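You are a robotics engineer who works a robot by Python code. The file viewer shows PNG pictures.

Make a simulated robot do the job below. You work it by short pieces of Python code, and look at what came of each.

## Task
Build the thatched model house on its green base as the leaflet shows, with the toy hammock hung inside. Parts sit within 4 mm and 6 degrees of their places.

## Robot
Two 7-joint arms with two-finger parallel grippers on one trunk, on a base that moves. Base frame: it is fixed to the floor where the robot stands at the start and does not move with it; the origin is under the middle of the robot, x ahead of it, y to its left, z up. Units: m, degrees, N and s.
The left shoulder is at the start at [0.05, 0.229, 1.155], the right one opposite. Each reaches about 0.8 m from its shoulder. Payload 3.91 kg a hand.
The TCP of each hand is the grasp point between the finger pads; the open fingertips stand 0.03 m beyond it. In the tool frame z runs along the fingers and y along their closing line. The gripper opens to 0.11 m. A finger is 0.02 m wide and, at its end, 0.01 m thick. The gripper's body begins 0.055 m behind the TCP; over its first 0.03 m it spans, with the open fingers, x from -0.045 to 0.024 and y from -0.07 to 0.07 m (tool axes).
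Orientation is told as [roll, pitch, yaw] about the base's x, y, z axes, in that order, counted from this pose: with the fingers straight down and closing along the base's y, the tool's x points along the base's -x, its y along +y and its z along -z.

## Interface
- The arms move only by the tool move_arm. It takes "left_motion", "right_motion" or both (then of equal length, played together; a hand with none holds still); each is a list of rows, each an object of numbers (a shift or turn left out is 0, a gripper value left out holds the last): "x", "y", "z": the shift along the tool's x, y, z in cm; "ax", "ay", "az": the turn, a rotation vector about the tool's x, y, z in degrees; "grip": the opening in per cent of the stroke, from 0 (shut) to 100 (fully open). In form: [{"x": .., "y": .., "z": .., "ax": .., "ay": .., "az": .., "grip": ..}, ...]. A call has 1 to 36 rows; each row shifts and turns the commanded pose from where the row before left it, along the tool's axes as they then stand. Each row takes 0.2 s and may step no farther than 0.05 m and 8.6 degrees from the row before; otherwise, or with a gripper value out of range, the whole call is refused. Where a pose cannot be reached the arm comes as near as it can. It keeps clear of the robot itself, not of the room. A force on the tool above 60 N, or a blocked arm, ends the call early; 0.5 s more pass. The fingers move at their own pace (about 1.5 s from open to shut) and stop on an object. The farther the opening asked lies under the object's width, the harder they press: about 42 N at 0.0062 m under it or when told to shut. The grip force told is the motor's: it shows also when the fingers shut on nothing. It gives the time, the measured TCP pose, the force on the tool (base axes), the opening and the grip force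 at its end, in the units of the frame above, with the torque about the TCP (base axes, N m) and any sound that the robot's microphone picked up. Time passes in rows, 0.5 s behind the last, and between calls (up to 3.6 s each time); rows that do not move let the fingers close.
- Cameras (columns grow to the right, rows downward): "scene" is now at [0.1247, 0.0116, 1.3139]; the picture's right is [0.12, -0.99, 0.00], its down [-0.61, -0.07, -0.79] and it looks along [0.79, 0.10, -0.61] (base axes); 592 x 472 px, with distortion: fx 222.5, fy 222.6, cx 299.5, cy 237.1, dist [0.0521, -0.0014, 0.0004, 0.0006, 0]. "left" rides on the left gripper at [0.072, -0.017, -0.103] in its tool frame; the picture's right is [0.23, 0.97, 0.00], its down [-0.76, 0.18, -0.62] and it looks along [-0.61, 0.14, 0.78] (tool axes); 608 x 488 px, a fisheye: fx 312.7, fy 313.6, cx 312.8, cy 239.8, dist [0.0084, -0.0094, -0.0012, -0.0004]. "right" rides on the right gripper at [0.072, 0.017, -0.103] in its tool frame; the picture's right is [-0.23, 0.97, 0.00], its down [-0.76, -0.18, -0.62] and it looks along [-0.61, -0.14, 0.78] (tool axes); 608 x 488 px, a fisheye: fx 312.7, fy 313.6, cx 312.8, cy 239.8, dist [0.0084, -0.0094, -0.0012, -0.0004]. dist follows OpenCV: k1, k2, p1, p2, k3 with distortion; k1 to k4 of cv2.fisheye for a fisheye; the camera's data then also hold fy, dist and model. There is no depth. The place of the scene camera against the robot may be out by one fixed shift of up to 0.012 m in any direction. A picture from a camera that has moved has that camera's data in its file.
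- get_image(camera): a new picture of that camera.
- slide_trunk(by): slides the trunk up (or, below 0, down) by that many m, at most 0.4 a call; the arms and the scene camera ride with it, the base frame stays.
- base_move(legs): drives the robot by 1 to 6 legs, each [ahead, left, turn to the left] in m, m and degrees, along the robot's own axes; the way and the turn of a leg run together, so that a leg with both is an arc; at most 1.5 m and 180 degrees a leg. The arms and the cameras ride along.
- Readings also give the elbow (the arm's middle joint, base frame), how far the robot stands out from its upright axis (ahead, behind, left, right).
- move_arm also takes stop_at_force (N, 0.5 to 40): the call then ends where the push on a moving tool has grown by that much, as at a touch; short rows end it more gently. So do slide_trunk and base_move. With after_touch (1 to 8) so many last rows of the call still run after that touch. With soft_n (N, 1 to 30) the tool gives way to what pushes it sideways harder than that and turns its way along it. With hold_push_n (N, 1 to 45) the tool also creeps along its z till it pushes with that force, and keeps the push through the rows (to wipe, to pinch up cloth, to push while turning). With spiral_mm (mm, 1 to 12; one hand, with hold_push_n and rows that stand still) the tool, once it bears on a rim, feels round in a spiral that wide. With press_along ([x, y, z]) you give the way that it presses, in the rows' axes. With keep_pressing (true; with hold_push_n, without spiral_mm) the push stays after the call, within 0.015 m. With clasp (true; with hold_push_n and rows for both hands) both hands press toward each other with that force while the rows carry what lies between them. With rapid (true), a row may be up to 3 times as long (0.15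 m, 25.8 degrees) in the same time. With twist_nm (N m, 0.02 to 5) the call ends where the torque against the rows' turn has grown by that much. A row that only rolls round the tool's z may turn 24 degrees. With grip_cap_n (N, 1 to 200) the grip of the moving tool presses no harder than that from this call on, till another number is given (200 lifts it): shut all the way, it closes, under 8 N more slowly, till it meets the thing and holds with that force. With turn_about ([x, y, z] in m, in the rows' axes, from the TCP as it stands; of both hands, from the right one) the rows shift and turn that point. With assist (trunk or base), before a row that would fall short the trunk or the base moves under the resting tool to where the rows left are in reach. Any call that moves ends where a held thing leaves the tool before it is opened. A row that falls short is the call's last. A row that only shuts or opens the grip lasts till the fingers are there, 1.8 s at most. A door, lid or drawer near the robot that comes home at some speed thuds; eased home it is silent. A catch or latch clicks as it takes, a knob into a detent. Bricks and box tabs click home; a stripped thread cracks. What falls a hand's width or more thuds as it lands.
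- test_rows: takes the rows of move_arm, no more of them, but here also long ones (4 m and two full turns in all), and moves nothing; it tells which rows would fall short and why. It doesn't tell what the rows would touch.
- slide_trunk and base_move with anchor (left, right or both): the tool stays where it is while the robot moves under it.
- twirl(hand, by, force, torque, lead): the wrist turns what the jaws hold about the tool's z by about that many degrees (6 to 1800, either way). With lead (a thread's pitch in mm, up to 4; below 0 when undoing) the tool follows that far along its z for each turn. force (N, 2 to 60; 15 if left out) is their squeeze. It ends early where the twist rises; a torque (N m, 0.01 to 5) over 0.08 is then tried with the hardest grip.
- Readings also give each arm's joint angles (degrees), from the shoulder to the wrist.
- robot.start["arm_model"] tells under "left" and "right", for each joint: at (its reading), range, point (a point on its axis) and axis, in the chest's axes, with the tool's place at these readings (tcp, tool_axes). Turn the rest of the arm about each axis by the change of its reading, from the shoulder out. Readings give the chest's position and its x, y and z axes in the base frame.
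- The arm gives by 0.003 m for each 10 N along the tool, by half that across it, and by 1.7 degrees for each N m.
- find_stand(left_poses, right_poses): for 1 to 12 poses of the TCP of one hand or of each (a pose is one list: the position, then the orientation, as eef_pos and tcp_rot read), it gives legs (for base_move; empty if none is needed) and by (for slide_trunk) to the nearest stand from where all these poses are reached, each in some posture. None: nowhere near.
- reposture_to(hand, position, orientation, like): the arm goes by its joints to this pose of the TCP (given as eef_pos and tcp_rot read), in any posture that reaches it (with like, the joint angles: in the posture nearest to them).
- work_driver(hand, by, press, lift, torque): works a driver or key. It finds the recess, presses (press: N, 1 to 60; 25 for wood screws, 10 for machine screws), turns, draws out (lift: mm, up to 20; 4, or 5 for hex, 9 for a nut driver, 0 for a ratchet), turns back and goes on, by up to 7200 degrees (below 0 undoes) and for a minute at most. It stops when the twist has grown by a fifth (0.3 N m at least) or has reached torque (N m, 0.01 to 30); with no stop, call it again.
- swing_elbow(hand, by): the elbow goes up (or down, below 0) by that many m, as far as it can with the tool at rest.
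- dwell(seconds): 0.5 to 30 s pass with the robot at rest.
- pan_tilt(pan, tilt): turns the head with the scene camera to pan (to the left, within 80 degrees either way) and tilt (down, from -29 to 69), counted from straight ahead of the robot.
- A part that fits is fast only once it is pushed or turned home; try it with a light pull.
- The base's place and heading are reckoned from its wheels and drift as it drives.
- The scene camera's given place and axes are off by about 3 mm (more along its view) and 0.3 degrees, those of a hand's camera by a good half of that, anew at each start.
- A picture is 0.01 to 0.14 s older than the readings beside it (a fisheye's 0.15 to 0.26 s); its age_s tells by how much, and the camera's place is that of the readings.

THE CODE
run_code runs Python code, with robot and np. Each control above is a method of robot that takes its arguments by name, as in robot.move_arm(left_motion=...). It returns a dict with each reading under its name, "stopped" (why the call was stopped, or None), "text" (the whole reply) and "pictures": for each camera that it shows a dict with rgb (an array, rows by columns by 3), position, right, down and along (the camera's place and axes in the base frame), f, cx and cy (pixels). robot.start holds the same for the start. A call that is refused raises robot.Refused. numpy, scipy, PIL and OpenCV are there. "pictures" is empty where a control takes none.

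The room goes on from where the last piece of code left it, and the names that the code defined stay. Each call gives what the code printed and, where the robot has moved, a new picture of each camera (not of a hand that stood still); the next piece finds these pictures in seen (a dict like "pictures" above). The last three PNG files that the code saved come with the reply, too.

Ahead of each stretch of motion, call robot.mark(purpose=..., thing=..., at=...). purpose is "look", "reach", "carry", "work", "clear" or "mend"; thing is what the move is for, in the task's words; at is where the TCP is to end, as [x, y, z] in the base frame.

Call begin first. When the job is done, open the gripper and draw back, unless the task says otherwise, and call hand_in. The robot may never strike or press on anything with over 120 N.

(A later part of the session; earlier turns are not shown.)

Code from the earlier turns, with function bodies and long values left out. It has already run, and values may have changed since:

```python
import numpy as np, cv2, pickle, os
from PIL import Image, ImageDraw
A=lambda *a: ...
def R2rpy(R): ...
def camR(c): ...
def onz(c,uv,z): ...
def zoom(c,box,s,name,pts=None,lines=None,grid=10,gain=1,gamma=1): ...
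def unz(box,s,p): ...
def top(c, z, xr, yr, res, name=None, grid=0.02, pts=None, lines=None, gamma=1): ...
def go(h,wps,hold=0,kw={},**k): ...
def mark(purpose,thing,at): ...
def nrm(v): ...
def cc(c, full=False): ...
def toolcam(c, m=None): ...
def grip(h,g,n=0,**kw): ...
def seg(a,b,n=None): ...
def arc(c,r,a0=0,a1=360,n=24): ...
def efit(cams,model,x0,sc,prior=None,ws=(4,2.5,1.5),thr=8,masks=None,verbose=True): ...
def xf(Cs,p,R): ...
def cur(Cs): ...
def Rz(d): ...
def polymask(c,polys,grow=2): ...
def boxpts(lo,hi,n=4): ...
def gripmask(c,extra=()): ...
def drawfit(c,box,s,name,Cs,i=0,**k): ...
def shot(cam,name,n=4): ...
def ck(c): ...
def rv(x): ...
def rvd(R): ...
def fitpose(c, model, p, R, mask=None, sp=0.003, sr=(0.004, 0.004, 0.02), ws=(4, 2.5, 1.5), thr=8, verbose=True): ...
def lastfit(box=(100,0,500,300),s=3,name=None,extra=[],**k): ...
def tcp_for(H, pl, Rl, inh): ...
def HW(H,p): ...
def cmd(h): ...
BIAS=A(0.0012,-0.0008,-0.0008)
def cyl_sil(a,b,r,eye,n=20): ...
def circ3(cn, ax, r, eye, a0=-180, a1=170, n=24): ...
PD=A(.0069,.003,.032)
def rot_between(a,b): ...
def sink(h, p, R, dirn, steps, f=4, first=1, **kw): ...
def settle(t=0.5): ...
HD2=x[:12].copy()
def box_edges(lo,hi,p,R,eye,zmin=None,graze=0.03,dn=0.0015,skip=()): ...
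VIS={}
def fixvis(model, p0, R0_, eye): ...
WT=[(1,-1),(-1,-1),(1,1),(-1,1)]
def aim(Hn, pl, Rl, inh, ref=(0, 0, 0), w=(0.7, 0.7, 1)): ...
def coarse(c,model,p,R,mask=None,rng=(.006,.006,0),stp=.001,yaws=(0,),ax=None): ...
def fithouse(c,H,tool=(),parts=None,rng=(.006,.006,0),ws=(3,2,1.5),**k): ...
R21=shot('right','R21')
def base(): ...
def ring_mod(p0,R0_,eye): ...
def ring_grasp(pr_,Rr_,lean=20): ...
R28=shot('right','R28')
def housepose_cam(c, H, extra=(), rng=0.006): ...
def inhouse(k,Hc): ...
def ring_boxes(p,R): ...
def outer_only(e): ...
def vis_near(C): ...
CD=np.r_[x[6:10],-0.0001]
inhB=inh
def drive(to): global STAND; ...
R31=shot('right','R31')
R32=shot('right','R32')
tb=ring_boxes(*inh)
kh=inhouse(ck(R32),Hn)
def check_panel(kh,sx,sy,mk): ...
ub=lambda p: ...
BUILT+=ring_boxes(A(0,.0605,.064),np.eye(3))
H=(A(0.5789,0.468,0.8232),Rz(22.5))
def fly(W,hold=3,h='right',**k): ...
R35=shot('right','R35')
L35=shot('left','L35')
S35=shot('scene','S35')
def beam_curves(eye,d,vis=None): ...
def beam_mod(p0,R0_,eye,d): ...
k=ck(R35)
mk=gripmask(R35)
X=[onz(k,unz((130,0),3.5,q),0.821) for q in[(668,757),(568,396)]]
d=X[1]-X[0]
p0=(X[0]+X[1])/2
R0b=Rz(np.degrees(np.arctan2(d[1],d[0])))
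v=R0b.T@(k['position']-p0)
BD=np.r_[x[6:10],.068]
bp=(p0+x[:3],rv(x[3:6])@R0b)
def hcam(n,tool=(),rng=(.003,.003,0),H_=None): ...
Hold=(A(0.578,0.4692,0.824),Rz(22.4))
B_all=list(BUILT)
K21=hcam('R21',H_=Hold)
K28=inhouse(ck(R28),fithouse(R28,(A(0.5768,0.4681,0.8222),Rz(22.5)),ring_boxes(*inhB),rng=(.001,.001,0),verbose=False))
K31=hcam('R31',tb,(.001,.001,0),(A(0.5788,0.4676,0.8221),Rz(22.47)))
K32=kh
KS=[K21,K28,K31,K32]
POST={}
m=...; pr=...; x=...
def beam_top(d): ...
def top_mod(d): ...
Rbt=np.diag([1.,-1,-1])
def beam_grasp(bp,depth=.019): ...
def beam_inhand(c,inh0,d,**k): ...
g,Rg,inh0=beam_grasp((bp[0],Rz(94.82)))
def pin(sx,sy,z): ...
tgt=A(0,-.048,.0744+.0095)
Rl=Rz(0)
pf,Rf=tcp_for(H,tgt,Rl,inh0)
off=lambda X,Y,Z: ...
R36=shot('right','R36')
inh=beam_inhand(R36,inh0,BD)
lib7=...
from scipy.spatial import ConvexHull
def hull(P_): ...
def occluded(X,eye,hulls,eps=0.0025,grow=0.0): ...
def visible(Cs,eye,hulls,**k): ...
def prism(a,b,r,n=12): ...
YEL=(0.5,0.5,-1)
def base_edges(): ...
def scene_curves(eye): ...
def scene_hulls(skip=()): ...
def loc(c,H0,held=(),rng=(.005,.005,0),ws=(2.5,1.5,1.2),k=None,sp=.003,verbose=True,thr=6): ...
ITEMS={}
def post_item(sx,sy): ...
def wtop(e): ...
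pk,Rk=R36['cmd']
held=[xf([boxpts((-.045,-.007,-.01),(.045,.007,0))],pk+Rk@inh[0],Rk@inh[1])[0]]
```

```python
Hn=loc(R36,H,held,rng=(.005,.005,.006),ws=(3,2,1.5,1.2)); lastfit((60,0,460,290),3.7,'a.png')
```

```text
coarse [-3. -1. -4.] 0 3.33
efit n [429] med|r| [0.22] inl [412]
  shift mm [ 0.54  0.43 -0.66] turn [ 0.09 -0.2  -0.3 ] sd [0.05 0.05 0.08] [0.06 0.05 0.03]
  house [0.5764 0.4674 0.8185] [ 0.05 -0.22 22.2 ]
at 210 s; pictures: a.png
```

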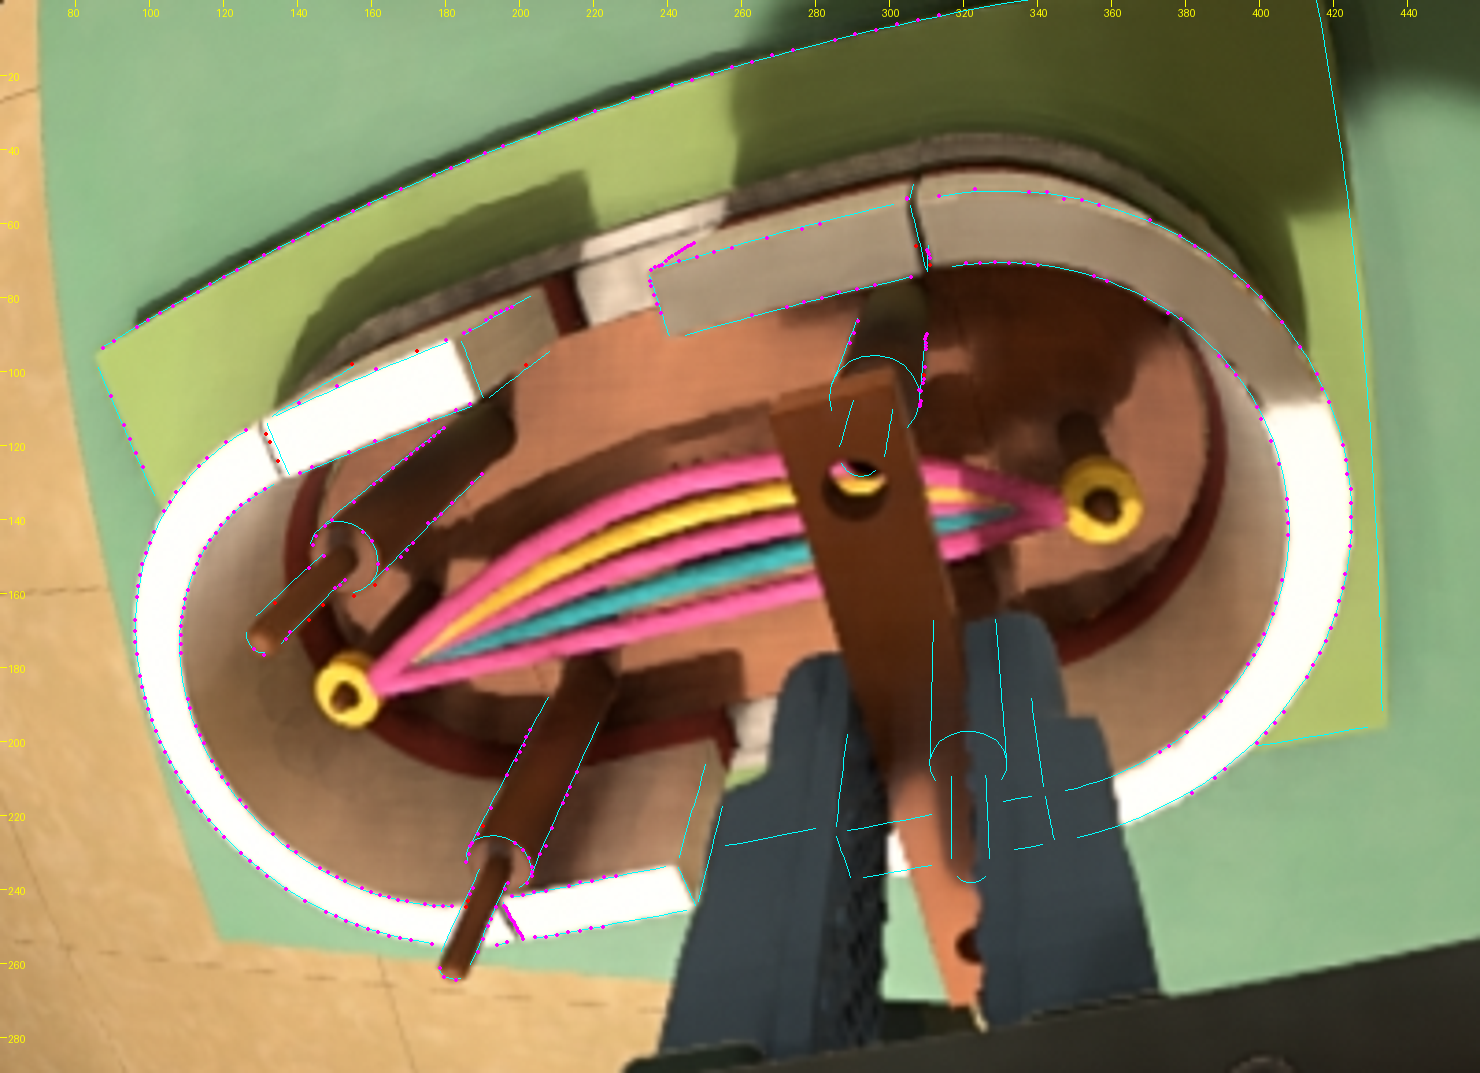

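```python
def floor_curves():
    C=[seg((s*.0492,-.058,0),(s*.0492,.058,0),40) for s in(-1,1)]+[seg((s*.0681,-.058,.0004),(s*.0681,.058,.0004),40) for s in(-1,1)]
    C+=[arc((0,.06,.0004),.0681,3,177,40),arc((0,-.06,.0004),.0681,183,357,40)]
    return C+[seg((sx*.051,sy*.0162,0),(sx*.061,sy*.0162,0),6) for sx in(-1,1) for sy in(-1,1)]
def joint(views,free,pr_item,ws=(2.5,1.5,1.2),floor=True):
    # views: (picture, camera, house pose, items left out, held hull points); free: names of items whose pose is adjusted
    data=[]
    for c,k,Hc,skip,held in views:
        e=Hc[1].T@(k['position']-Hc[0]); hs=scene_hulls(skip); G_=[(None,visible(base_edges()+(floor_curves() if floor else []),e,hs))]
        for nm,it in ITEMS.items():
            if 'f' in it and nm not in skip:
                Cw=visible(xf(it['f'](it['R'].T@(e-it['p'])),it['p'],it['R']),e,hs); G_.append((nm,Cw))
        mk=None if c['cam']=='scene' else gripmask(c)
        if len(held): m2=polymask(k,held,2); mk=m2 if mk is None else mk|m2
        data.append((G_,mk))
    nf=len(free)
    def m(x,i):
        q=x[6*nf+6*i:6*nf+6*i+6]; Hc=views[i][2]; p,R=Hc[0]+q[:3],rv(q[3:])@Hc[1]; out=[]
        for nm,C in data[i][0]:
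            if nm in free:
                d=x[6*free.index(nm):6*free.index(nm)+6]; Q=rv(d[3:]); o=ITEMS[nm]['p']; out+=xf(C,p+R@(o+d[:3]-Q@o),R@Q)
            else: out+=xf(C,p,R)
        return out
    pr=np.r_[np.concatenate([pr_item(n) for n in free]),[.003,.003,.003,.005,.005,.01]*len(views)]
    x=efit([v[1] for v in views],m,np.zeros(len(pr)),pr,prior=pr,masks=[d[1] for d in data],ws=ws,thr=6); Hs=[]
    joint.curves=[m(x,i) for i in range(len(views))]
    for j,nm in enumerate(free):
        d=x[6*j:6*j+6]; it=ITEMS[nm]; it['p']=it['p']+d[:3]; it['R']=rv(d[3:])@it['R']; print(' ',nm,(it['p']*1000).round(1),'+-',(efit.sd[6*j:6*j+3]*1000).round(1),rvd(it['R']).round(1))
    for i,v in enumerate(views):
        q=x[6*nf+6*i:6*nf+6*i+6]; Hs.append((v[2][0]+q[:3],rv(q[3:])@v[2][1])); print(' ',v[0]['name'],Hs[-1][0].round(4),rvd(Hs[-1][1]).round(2))
    return Hs
for nm,it in ITEMS.items():
    if nm[:4] in('wall','ring'): it['p']=it['p']-A(0,0,.0012)
    if nm[:4]=='post': it['p']=it['p']-A(0,0,.0012)
ITEMS['wall11']['p'][1]=.0393
def Hof(K,c): # house pose back from a camera in the house frame
    k=ck(c); R=camR(k).T@camR(K); return (k['position']-R@K['position'],R)
def heldw(c,boxes): pk,Rk=c['cmd']; return [b@Rk.T+pk for b in boxes]
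H36=(A(0.5764,0.4673,0.8205),Rz(22.25))
views=[(R21,ck(R21),Hof(K21,R21),('ring1','ring-1'),[]),(R28,ck(R28),Hof(K28,R28),('ring1','ring-1'),heldw(R28,ring_boxes(*inhB))),
 (R31,ck(R31),Hof(K31,R31),('ring1',),heldw(R31,tb)),(R32,ck(R32),Hof(K32,R32),('ring1',),heldw(R32,tb)),(R36,ck(R36),H36,(),held)]
Hl=loc(L35,H,rng=(.008,.008,.004),verbose=False); Hs_=loc(S35,H,rng=(.012,.012,.006),verbose=False)
views+=[(L35,cc(L35),Hl,(),[]),(S35,cc(S35),Hs_,(),[])]
def pri(n): return A(.0003,.0003,.002,.012,.012,1e-4) if n[:4]=='post' else A(.0008,.001,.002,.003,.006,.008)
free=[n for n in ITEMS if n!='ham']
Hs=joint(views,free,pri,ws=(3,2,1.5,1.2))
def tip(sx,sy,z=.1184): it=ITEMS['post%d%d'%(sx,sy)]; return it['p']+it['R']@A(0,0,z)
for s in POST: print(s,(tip(*s)*1000).round(1))
drawfit(views[4][1],(60,0,460,290),3.7,'a.png',joint.curves[4],4); drawfit(views[3][1],(220,0,608,290),3.7,'b.png',joint.curves[3],3)
```

```text
coarse [ 1. -4.  2.] 0 4.77
  coarse [0. 1. 4.] 0 4.93
efit n [477, 483, 692, 460, 602, 416, 805] med|r| [0.13, 0.11, 0.14, 0.14, 0.15, 0.18, 0.14] inl [470, 474, 685, 449, 598, 407, 783]
  post11 [ 34.5  48.2 -12.5] +- [0.1 0.2 0.1] [-0.1  0.  -0. ]
  post1-1 [ 34.5 -47.6 -12.5] +- [0.1 0.2 0.2] [0.1 0.  0. ]
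  post-11 [-34.2  48.2 -12.3] +- [0.1 0.2 0.2] [ 0.1 -0.1 -0. ]
  post-1-1 [-33.8 -47.9 -12.2] +- [0.1 0.2 0.2] [-0.1  0.1  0. ]
  wall1-1 [ 56.3 -37.4  63.4] +- [0.1 0.1 0.1] [-0.   0.1  0.3]
  wall-1-1 [-56.4 -38.   64.1] +- [0.1 0.1 0.2] [ 0.1 -0.8  0.1]
  wall11 [56.7 39.4 63.5] +- [0.1 0.1 0.1] [ 0.  -0.5  0.2]
  wall-11 [-55.4  38.2  63.9] +- [0.1 0.1 0.1] [-0.   0.2 -0.2]
  ring1 [ 0.4 60.5 63.7] +- [0.1 0.1 0.2] [ 0. -0.  0.]
  ring-1 [  0.4 -59.3  63.9] +- [0.1 0.1 0.2] [  -0.3   -0.1 -180. ]
  R21 [0.5792 0.4681 0.8236] [-0.04 -0.01 22.82]
  R28 [0.5766 0.4688 0.8221] [-0.09 -0.09 22.49]
  R31 [0.5785 0.468  0.8226] [ 0.25 -0.08 22.46]
  R32 [0.5791 0.4684 0.8237] [ 0.18  0.29 22.5 ]
  R36 [0.5767 0.4667 0.8197] [-0.31 -0.31 22.28]
  L35 [0.5789 0.4644 0.8246] [-0.16 -0.25 22.55]
  S35 [0.5792 0.4711 0.8251] [ 0.43 -0.22 22.46]
(1, 1) [ 34.5  48.4 105.9]
(1, -1) [ 34.5 -47.8 105.9]
(-1, 1) [-34.3  48.  106.1]
(-1, -1) [-33.6 -47.7 106.2]
at 210 s; pictures: a.png, b.png
```

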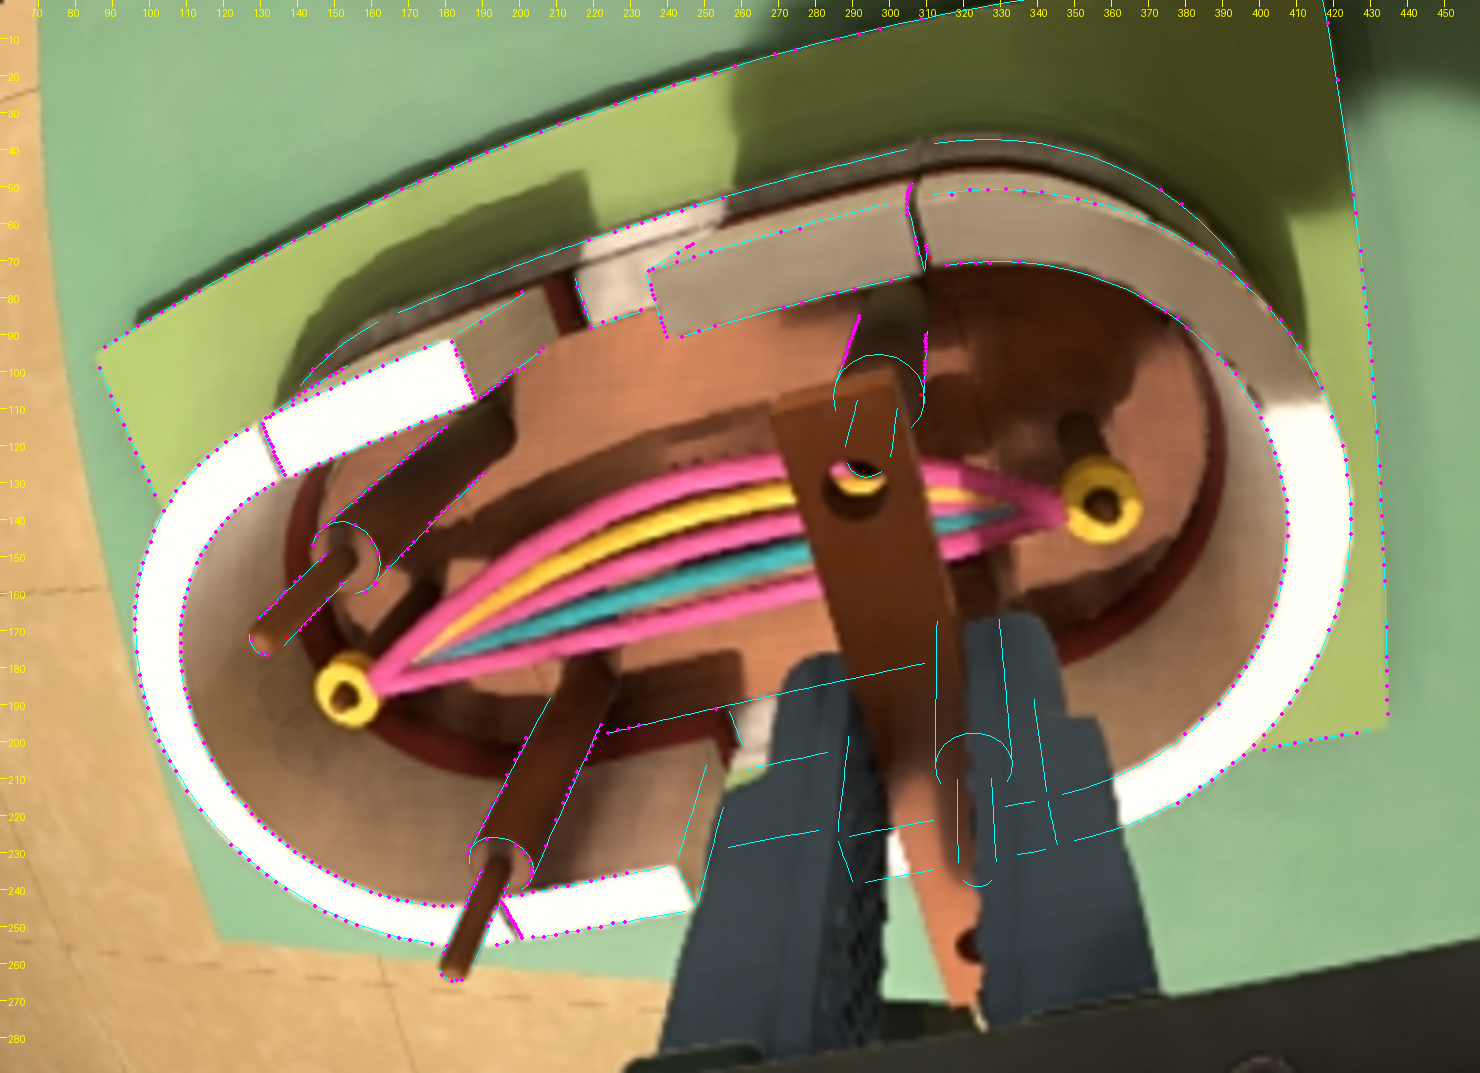

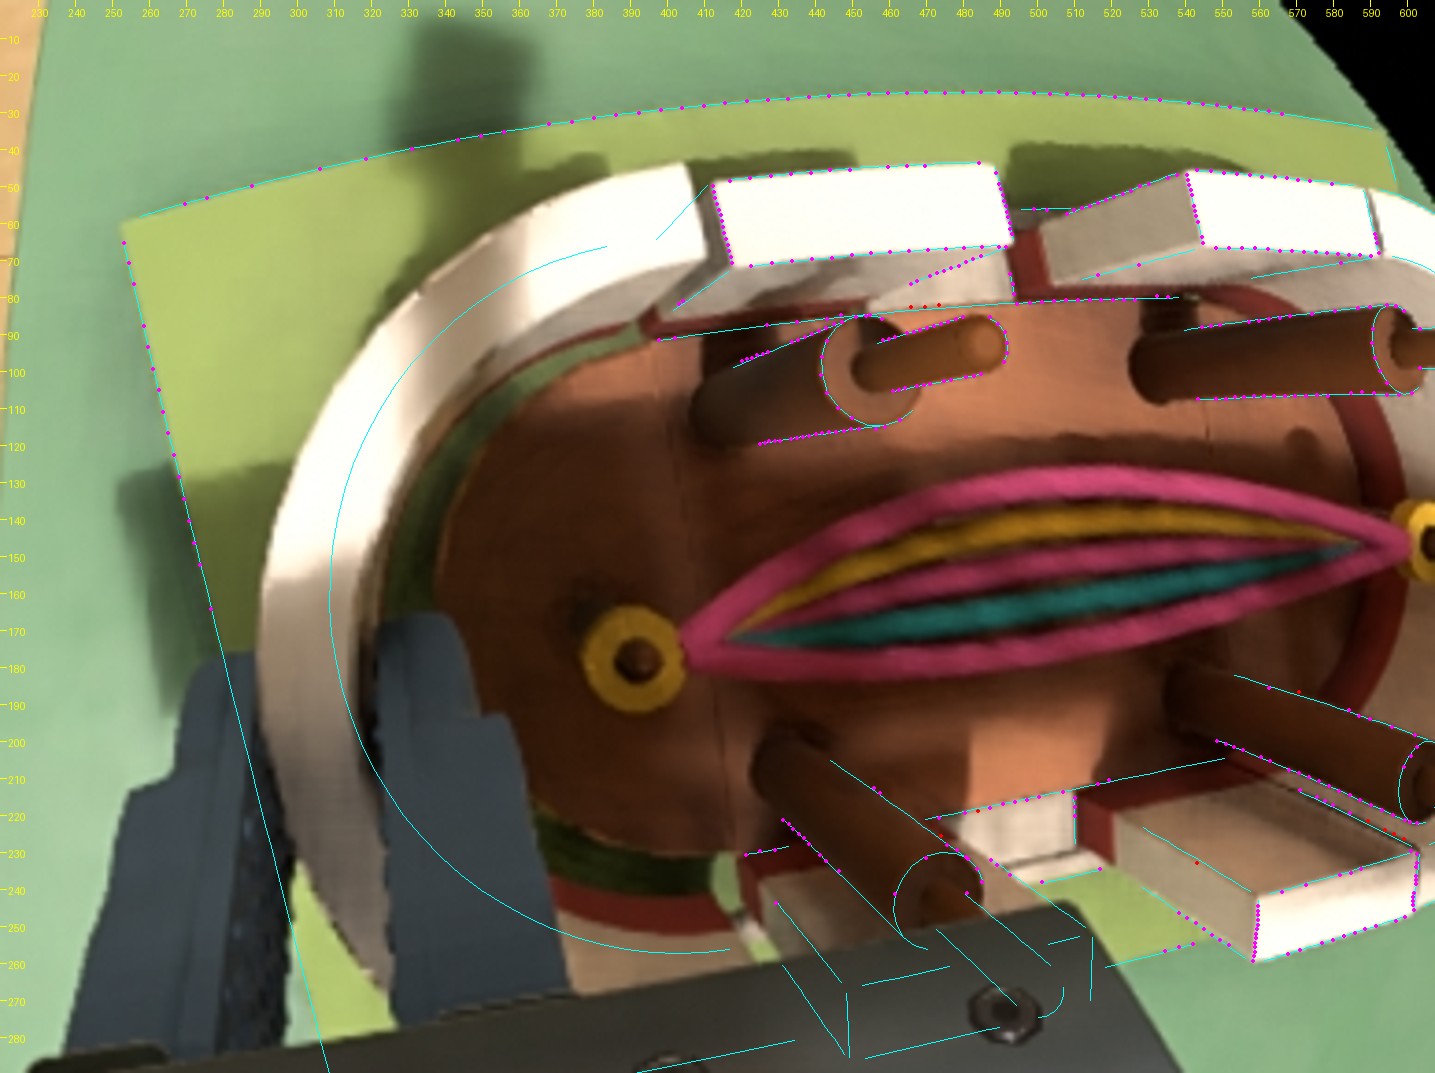

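```python
import inspect
for nm,it in ITEMS.items(): print(nm,(it['p']*1000).round(1),rvd(it['R']).round(1),'f' in it,len(it['s']))
print('inh',(inh[0]*1000).round(2),rvd(inh[1]).round(2)); print('Rbt',Rbt.round(3)); print('BD',BD); print(cmd('right')); print(BIAS)
print(Hs.keys() if hasattr(Hs,'keys') else len(Hs))
print(list(PICS.keys()))
```

```text
post11 [ 34.5  48.2 -12.5] [-0.1  0.  -0. ] True 2
post1-1 [ 34.5 -47.6 -12.5] [0.1 0.  0. ] True 2
post-11 [-34.2  48.2 -12.3] [ 0.1 -0.1 -0. ] True 2
post-1-1 [-33.8 -47.9 -12.2] [-0.1  0.1  0. ] True 2
wall1-1 [ 56.3 -37.4  63.4] [-0.   0.1  0.3] True 1
wall-1-1 [-56.4 -38.   64.1] [ 0.1 -0.8  0.1] True 1
wall11 [56.7 39.4 63.5] [ 0.  -0.5  0.2] True 1
wall-11 [-55.4  38.2  63.9] [-0.   0.2 -0.2] True 1
ring1 [ 0.4 60.5 63.7] [ 0. -0.  0.] True 12
ring-1 [  0.4 -59.3  63.9] [  -0.3   -0.1 -180. ] True 12
ham [0. 0. 0.] [0. 0. 0.] False 16
inh [-0.23 -0.16 19.42] [179.99   0.25   0.39]
Rbt [[ 1.  0.  0.]
 [ 0. -1.  0.]
 [ 0.  0. -1.]]
BD [0.0895 0.0138 0.0095 0.0035 0.068 ]
(array([0.5973, 0.4237, 0.9641]), array([[ 0.9239,  0.3827,  0.    ],
       [ 0.3827, -0.9239, -0.    ],
       [ 0.    , -0.    , -1.    ]]))
[0.0015 0.0005 0.0007]
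7
['S0', 'L0', 'L3', 'S2', 'L4', 'R2', 'R3', 'R4', 'R4c', 'R5', 'R6', 'R7', 'L7', 'S7', 'R8', 'L8', 'S8', 'R9', 'L9', 'S9', 'L10', 'S10', 'R11', 'S11', 'L11', 'R12', 'R13', 'L13', 'R14', 'S14', 'R15', 'Rp1', 'Rh-1-1', 'Rp2', 'Rh11', 'Ra', 'Rp3', 'Rh-11', 'Ra2', 'Rw0', 'Rwh0', 'Rwa0', 'Rw1', 'Rwh1', 'Rwa1', 'Rw2', 'Rwh2', 'Rwa2', 'Rw3', 'Rwh3', 'Rwa3', 'L20', 'R21', 'S21', 'R22', 'R23', 'R24', 'L24', 'R25', 'S25', 'R26', 'R27', 'R28', 'L28', 'S28', 'R29', 'L29', 'S29', 'R30', 'R31', 'L31', 'S31', 'R32', 'L32', 'S32', 'R33', 'L33', 'R34', 'R35', 'L35', 'S35', 'R36', 'L36', 'S36']
at 210 s; pictures: none, as the robot has not moved
```

```python
print(Hs[4][0],rvd(Hs[4][1]))
Hn=Hs[4]; c=PICS['R36']; k=ck(c)
tgt=(tip(1,-1,.09)+tip(-1,-1,.09))/2; print(tgt, tip(1,-1),tip(-1,-1))
pk,Rk=cmd('right'); bp=(pk+Rk@inh[0],Rk@inh[1])
print('beam in house',(Hn[1].T@(bp[0]-Hn[0])*1000).round(1),rvd(Hn[1].T@bp[1]).round(2))
L=cur(xf(beam_top(BD),*bp))
P_=[HW(Hn,tip(sx,sy)) for sx in(1,-1) for sy in (1,-1)]
zoom(k,(130,40,500,400),3,'a.png',pts=P_,lines=L,grid=20)
kl=cc(PICS['L36']); Image.fromarray(PICS['L36']['rgb']).resize((1216,976)).save('b.png')
pn,Rn,dn,gap=aim(Hn,(tgt[0],tgt[1],0.074+0.0095),Rz(0),inh,ref=(0,0,-0.0095))
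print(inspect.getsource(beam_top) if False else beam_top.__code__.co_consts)
```

```text
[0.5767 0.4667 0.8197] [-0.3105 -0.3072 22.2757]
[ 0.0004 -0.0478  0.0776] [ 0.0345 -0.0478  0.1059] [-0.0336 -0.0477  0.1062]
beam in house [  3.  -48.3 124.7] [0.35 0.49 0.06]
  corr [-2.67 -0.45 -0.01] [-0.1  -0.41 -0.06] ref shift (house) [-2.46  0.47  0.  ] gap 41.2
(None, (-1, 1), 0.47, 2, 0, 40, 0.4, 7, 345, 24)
at 210 s; pictures: a.png, b.png
```

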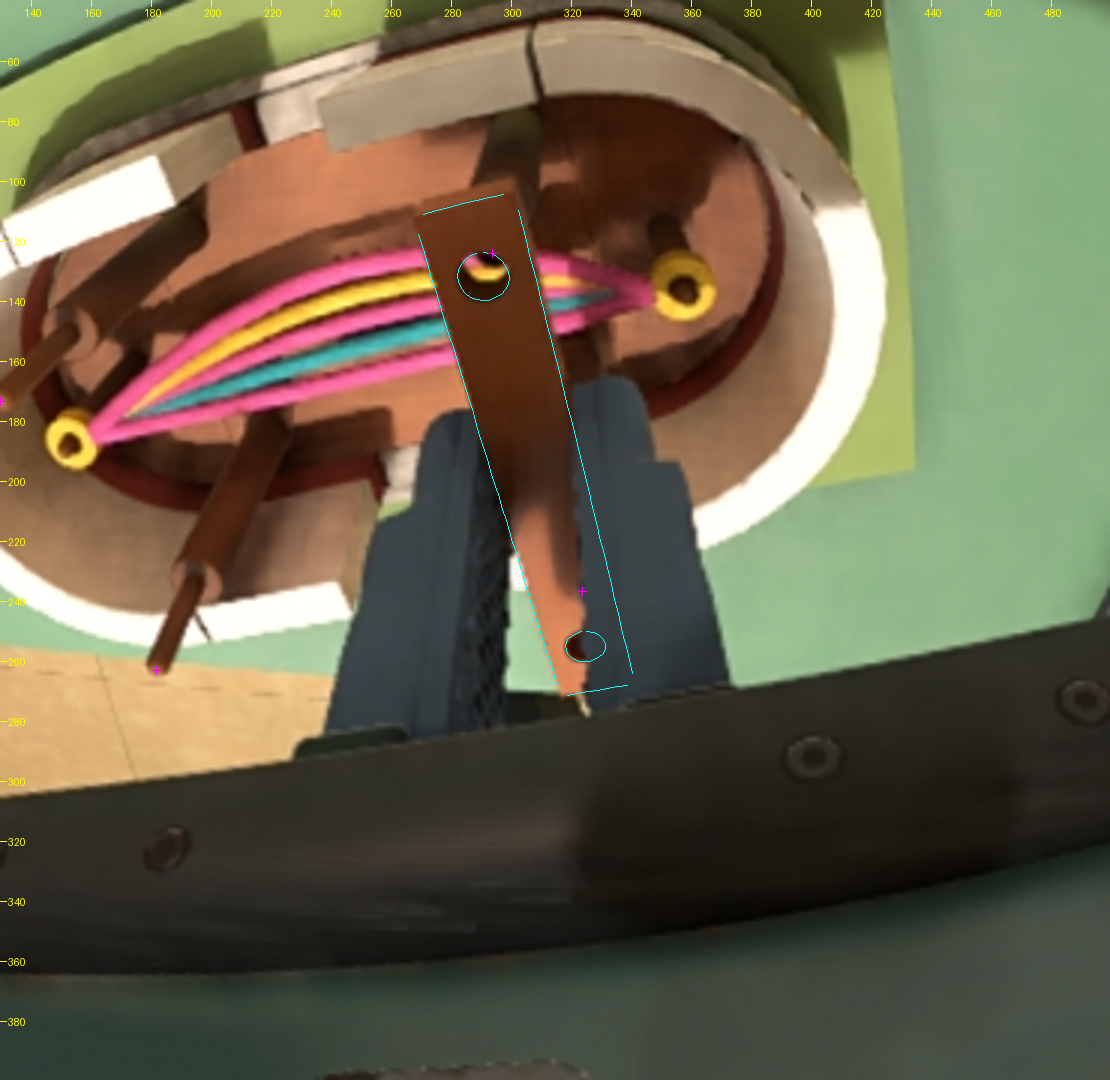

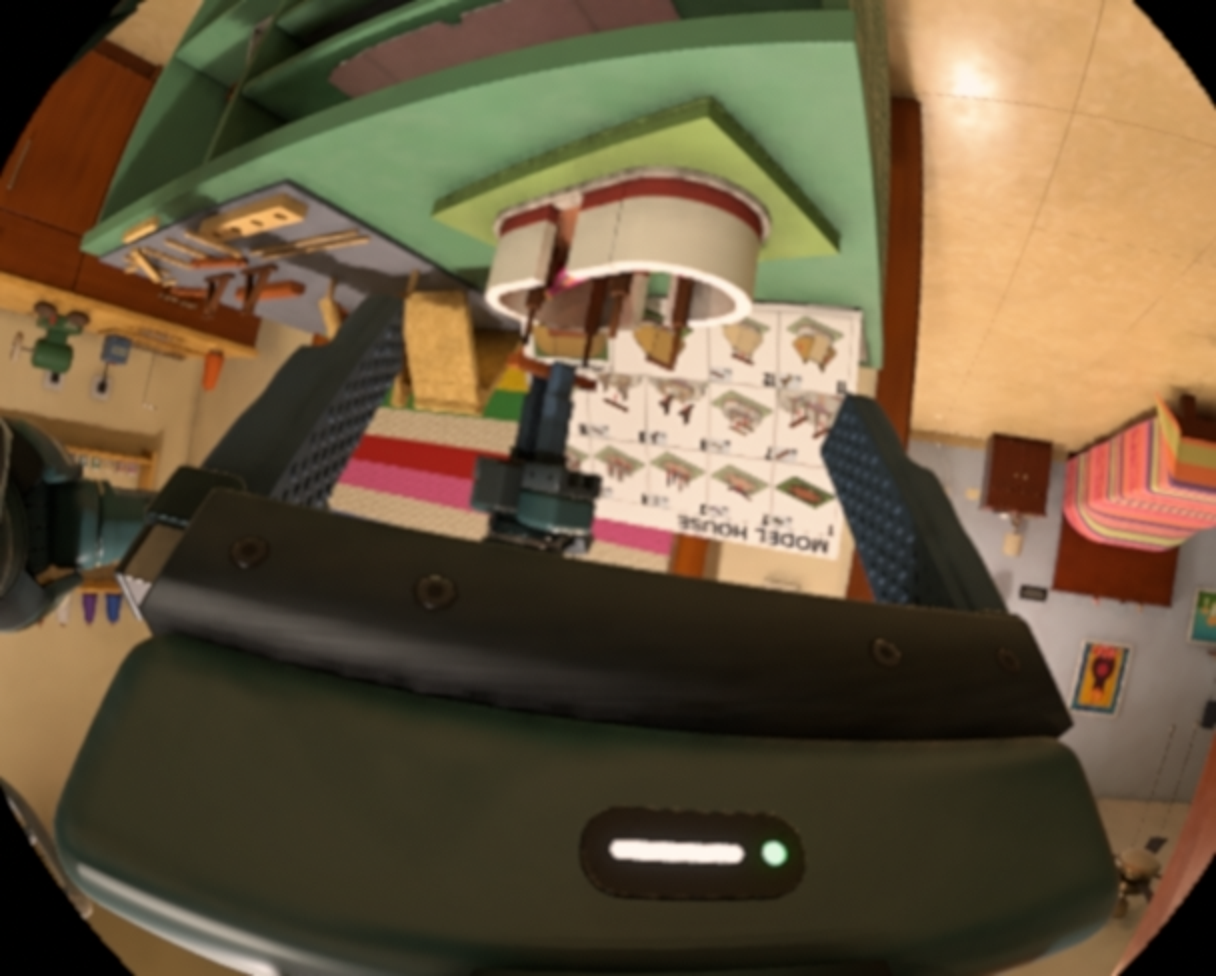

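```python
r=sink('right',pn,Rn,dn,[3,3,0,0,0],f=3,first=2)
c=shot('right','R37'); k=ck(c); cl=shot('left','L37')
pk,Rk=cmd('right')
def beam_hull(p,R,d): return boxpts((-d[0]/2,-d[1]/2,-d[2]),(d[0]/2,d[1]/2,0))@R.T+p
inh2=beam_inhand(c,inh,BD)
bp=(pk+Rk@inh[0],Rk@inh[1])
Hn=loc(c,Hs[4],held=[beam_hull(*bp,BD)],rng=(.003,.003,.003),ws=(2.5,1.5,1.2))
print('beam in house',(Hn[1].T@(bp[0]-Hn[0])*1000).round(1),rvd(Hn[1].T@bp[1]).round(2))
P_=[HW(Hn,tip(sx,sy)) for sx in(1,-1) for sy in (1,-1)]
lastfit((100,30,500,330),3,'a.png',extra=xf(beam_top(BD),*bp))
zoom(k,(250,90,360,290),5,'b.png',pts=P_,grid=20,gamma=.7)
```

```text
r t211.5 cmd [0.5946 0.4232 0.9581] [   0.2    0.3 -157.6] dev [ 2.1 -0.5  2.5] [ 0.5  0.2 -0.2] F [0.3, 0.0, -0.4] T [0.0, -0.03, -0.02] op 0.013 gf 24.5 q [84, 34, -81, 87, -96, 94, 75]  
efit n [48] med|r| [0.16] inl [48]
  shift mm [-0.08 -0.01  0.07] turn [-0.01  0.05  0.04] sd [0.21 0.09 0.47] [0.29 0.38 0.09]
  in hand [-0.31 -0.17 19.49]
  coarse [ 0.  0. -1.] 0 3.36
efit n [561] med|r| [0.12] inl [558]
  shift mm [-0.07 -0.45  0.74] turn [-0.1   0.06  0.35] sd [0.04 0.03 0.05] [0.03 0.04 0.02]
  house [0.5766 0.4663 0.8194] [-0.4  -0.23 22.63]
beam in house [  0.2 -47.5 118.9] [ 0.18  0.06 -0.35]
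at 212 s; pictures: scene, right, a.png, b.png
```

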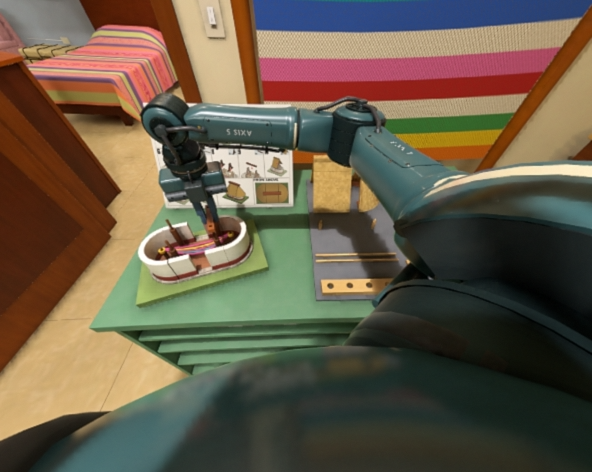

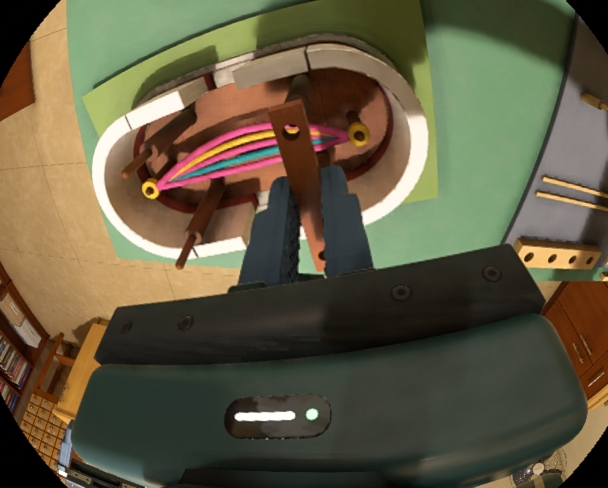

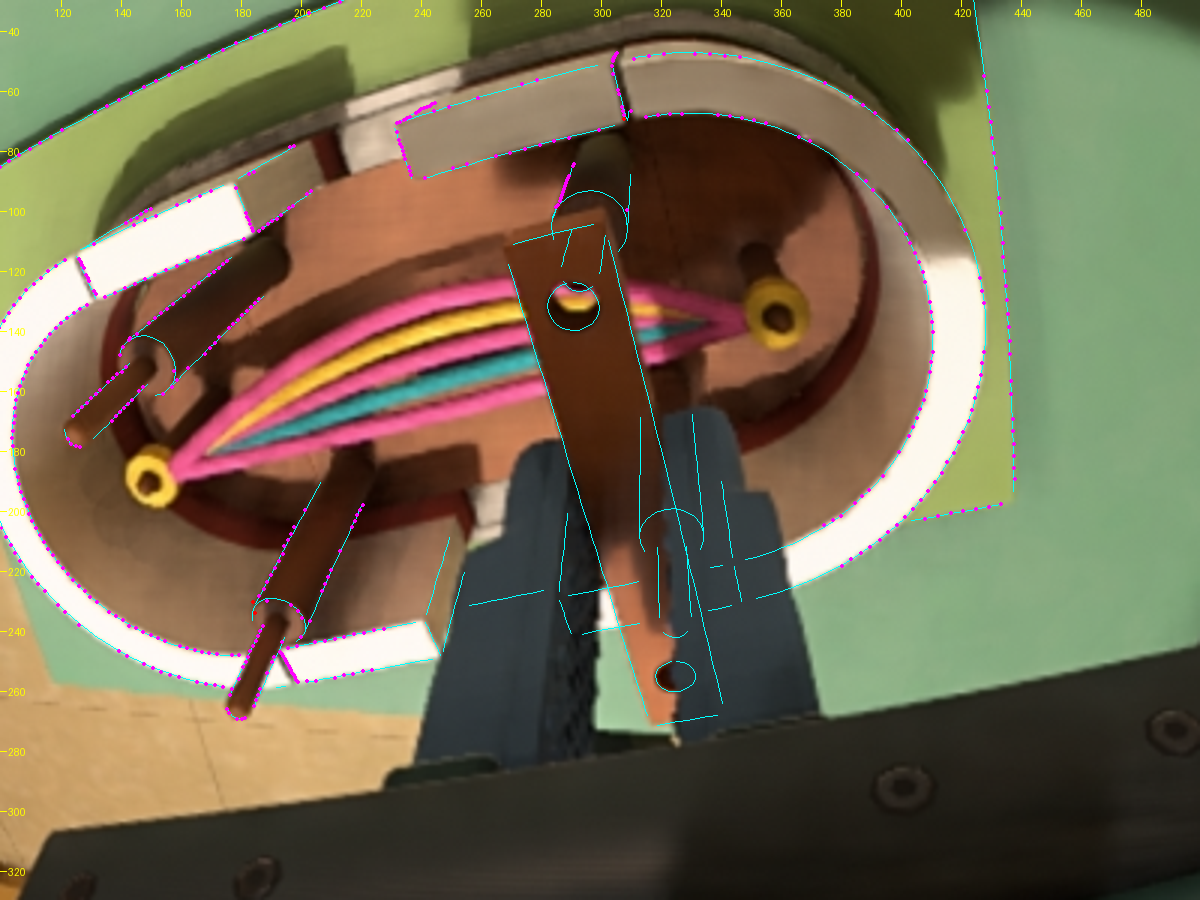

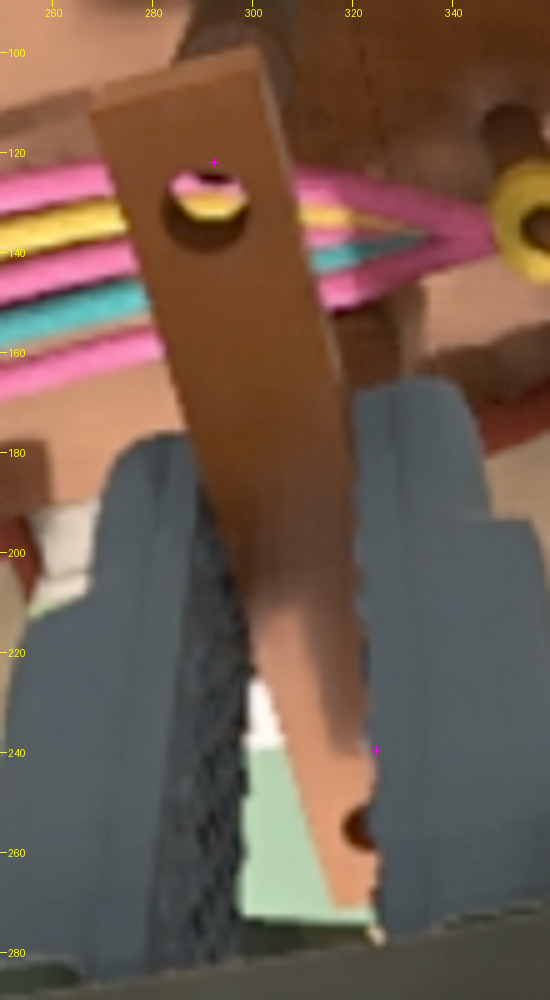

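```python
pn,Rn,dn,gap=aim(Hn,(0.0004,-0.0477,0.074+0.0095),Rz(0),inh,ref=(0,0,-0.0095))
r=sink('right',pn,Rn,dn,[1.5,2,2,3,4,5,5,5,4,2,1.5,1.5,1.5,1.5],f=3.5,first=1)
settle()
c=shot('right','R38'); k=ck(c); pk,Rk=cmd('right')
inh2=beam_inhand(c,inh,BD); bp=(pk+Rk@inh2[0],Rk@inh2[1])
Hn=loc(c,Hn,held=[beam_hull(*bp,BD)],rng=(.003,.003,.003),ws=(2.5,1.5,1.2))
print('beam in house',(Hn[1].T@(bp[0]-Hn[0])*1000).round(1),rvd(Hn[1].T@bp[1]).round(2)); print(ST['right_force'])
zoom(k,(200,60,420,300),4,'b.png',grid=20,gamma=.7)
```

```text
corr [ 0.2  -0.06  0.  ] [-0.1  -0.08  0.35] ref shift (house) [ 0.18 -0.2  -0.  ] gap 35.4
  stop; left to go [ 0.  -0.  -7.7]
r t214.7 cmd [0.595  0.4229 0.9263] [   0.4    0.4 -157.2] dev [1.8 0.5 1.4] [ 0.2 -0.   0. ] F [0.2, 0.3, 0.3] T [0.0, -0.02, 0.0] op 0.013 gf 24.8 q [81, 34, -83, 86, -98, 91, 74] STOP stopped in row 13 (right hand): the force on the tool changed by as much as was asked; the commanded pose now  
efit n [53] med|r| [0.16] inl [52]
  shift mm [-0.15 -0.04  0.44] turn [-0.01 -0.1  -0.13] sd [0.2  0.09 0.46] [0.29 0.4  0.09]
  in hand [-0.39 -0.2  19.86]
  coarse [0. 0. 2.] 0 3.16
efit n [467] med|r| [0.16] inl [456]
  shift mm [-0.16 -0.22  0.86] turn [ 0.25  0.04 -0.12] sd [0.04 0.03 0.05] [0.03 0.04 0.02]
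  house [0.5765 0.4661 0.8223] [-0.15 -0.24 22.51]
beam in house [  0.7 -47.2  84. ] [-0.2   0.18  0.25]
[-0.1, 0.4, 0.7]
at 215 s; pictures: scene, right, b.png
```

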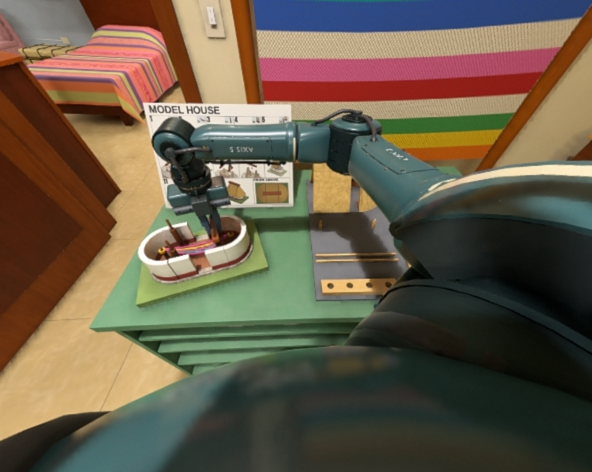

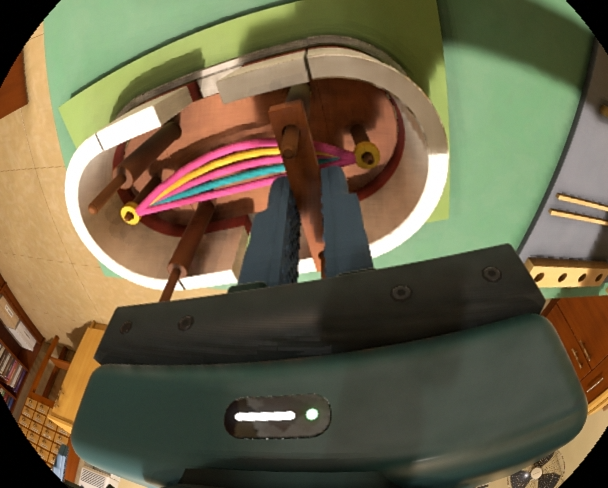

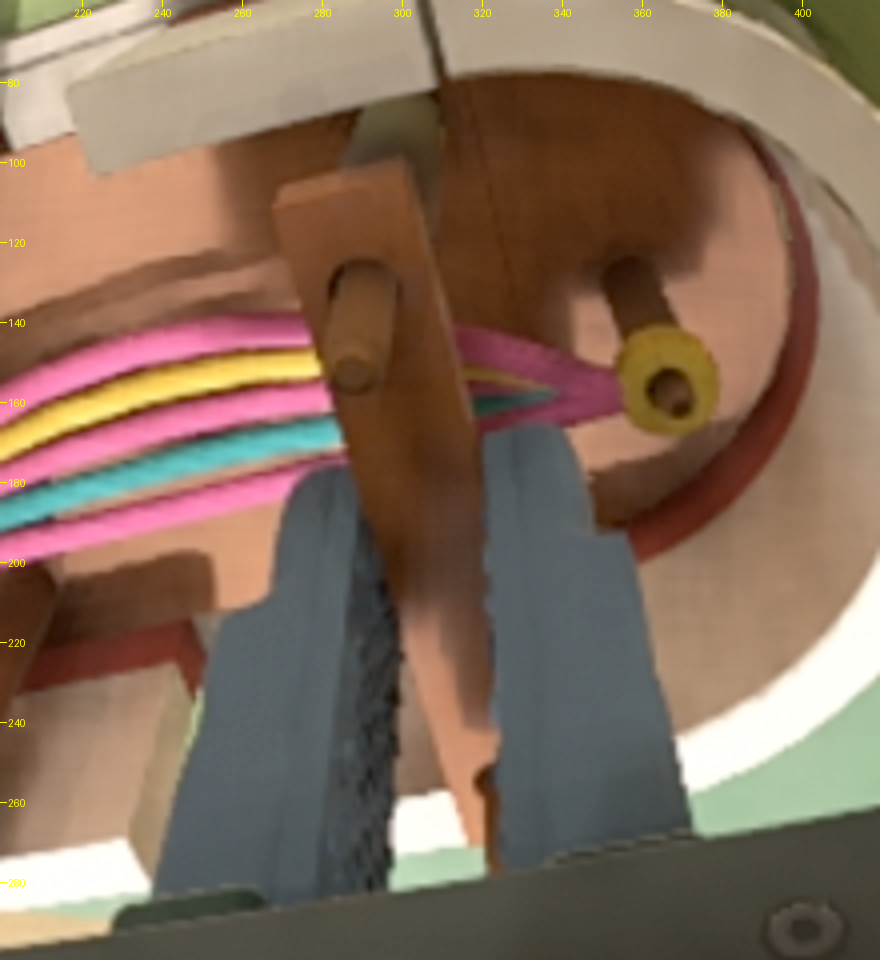

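```python
for n in ('R33','R34','R35'):
    c=PICS[n]; k=ck(c); print(n,k['position'].round(3),c['cmd'][0].round(4),R2rpy(c['cmd'][1]).round(1))
Image.fromarray(PICS['R34']['rgb']).resize((1216,976),Image.BICUBIC).save('a.png')
Image.fromarray(PICS['R35']['rgb']).resize((1216,976),Image.BICUBIC).save('b.png')
top(ck(PICS['R34']),0.812,(0.44,0.80),(-0.42,0.02),0.0004,'c.png',gamma=.8)
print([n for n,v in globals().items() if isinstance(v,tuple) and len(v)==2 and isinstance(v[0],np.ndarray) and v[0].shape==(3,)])
```

```text
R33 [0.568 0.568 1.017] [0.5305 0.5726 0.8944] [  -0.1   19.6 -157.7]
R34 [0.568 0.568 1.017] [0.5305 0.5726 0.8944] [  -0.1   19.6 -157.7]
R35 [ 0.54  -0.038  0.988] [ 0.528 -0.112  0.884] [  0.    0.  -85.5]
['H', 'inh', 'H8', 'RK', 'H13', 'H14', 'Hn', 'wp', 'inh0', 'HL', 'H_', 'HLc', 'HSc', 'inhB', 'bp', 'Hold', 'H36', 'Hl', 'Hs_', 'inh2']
at 215 s; pictures: a.png, b.png, c.png
```

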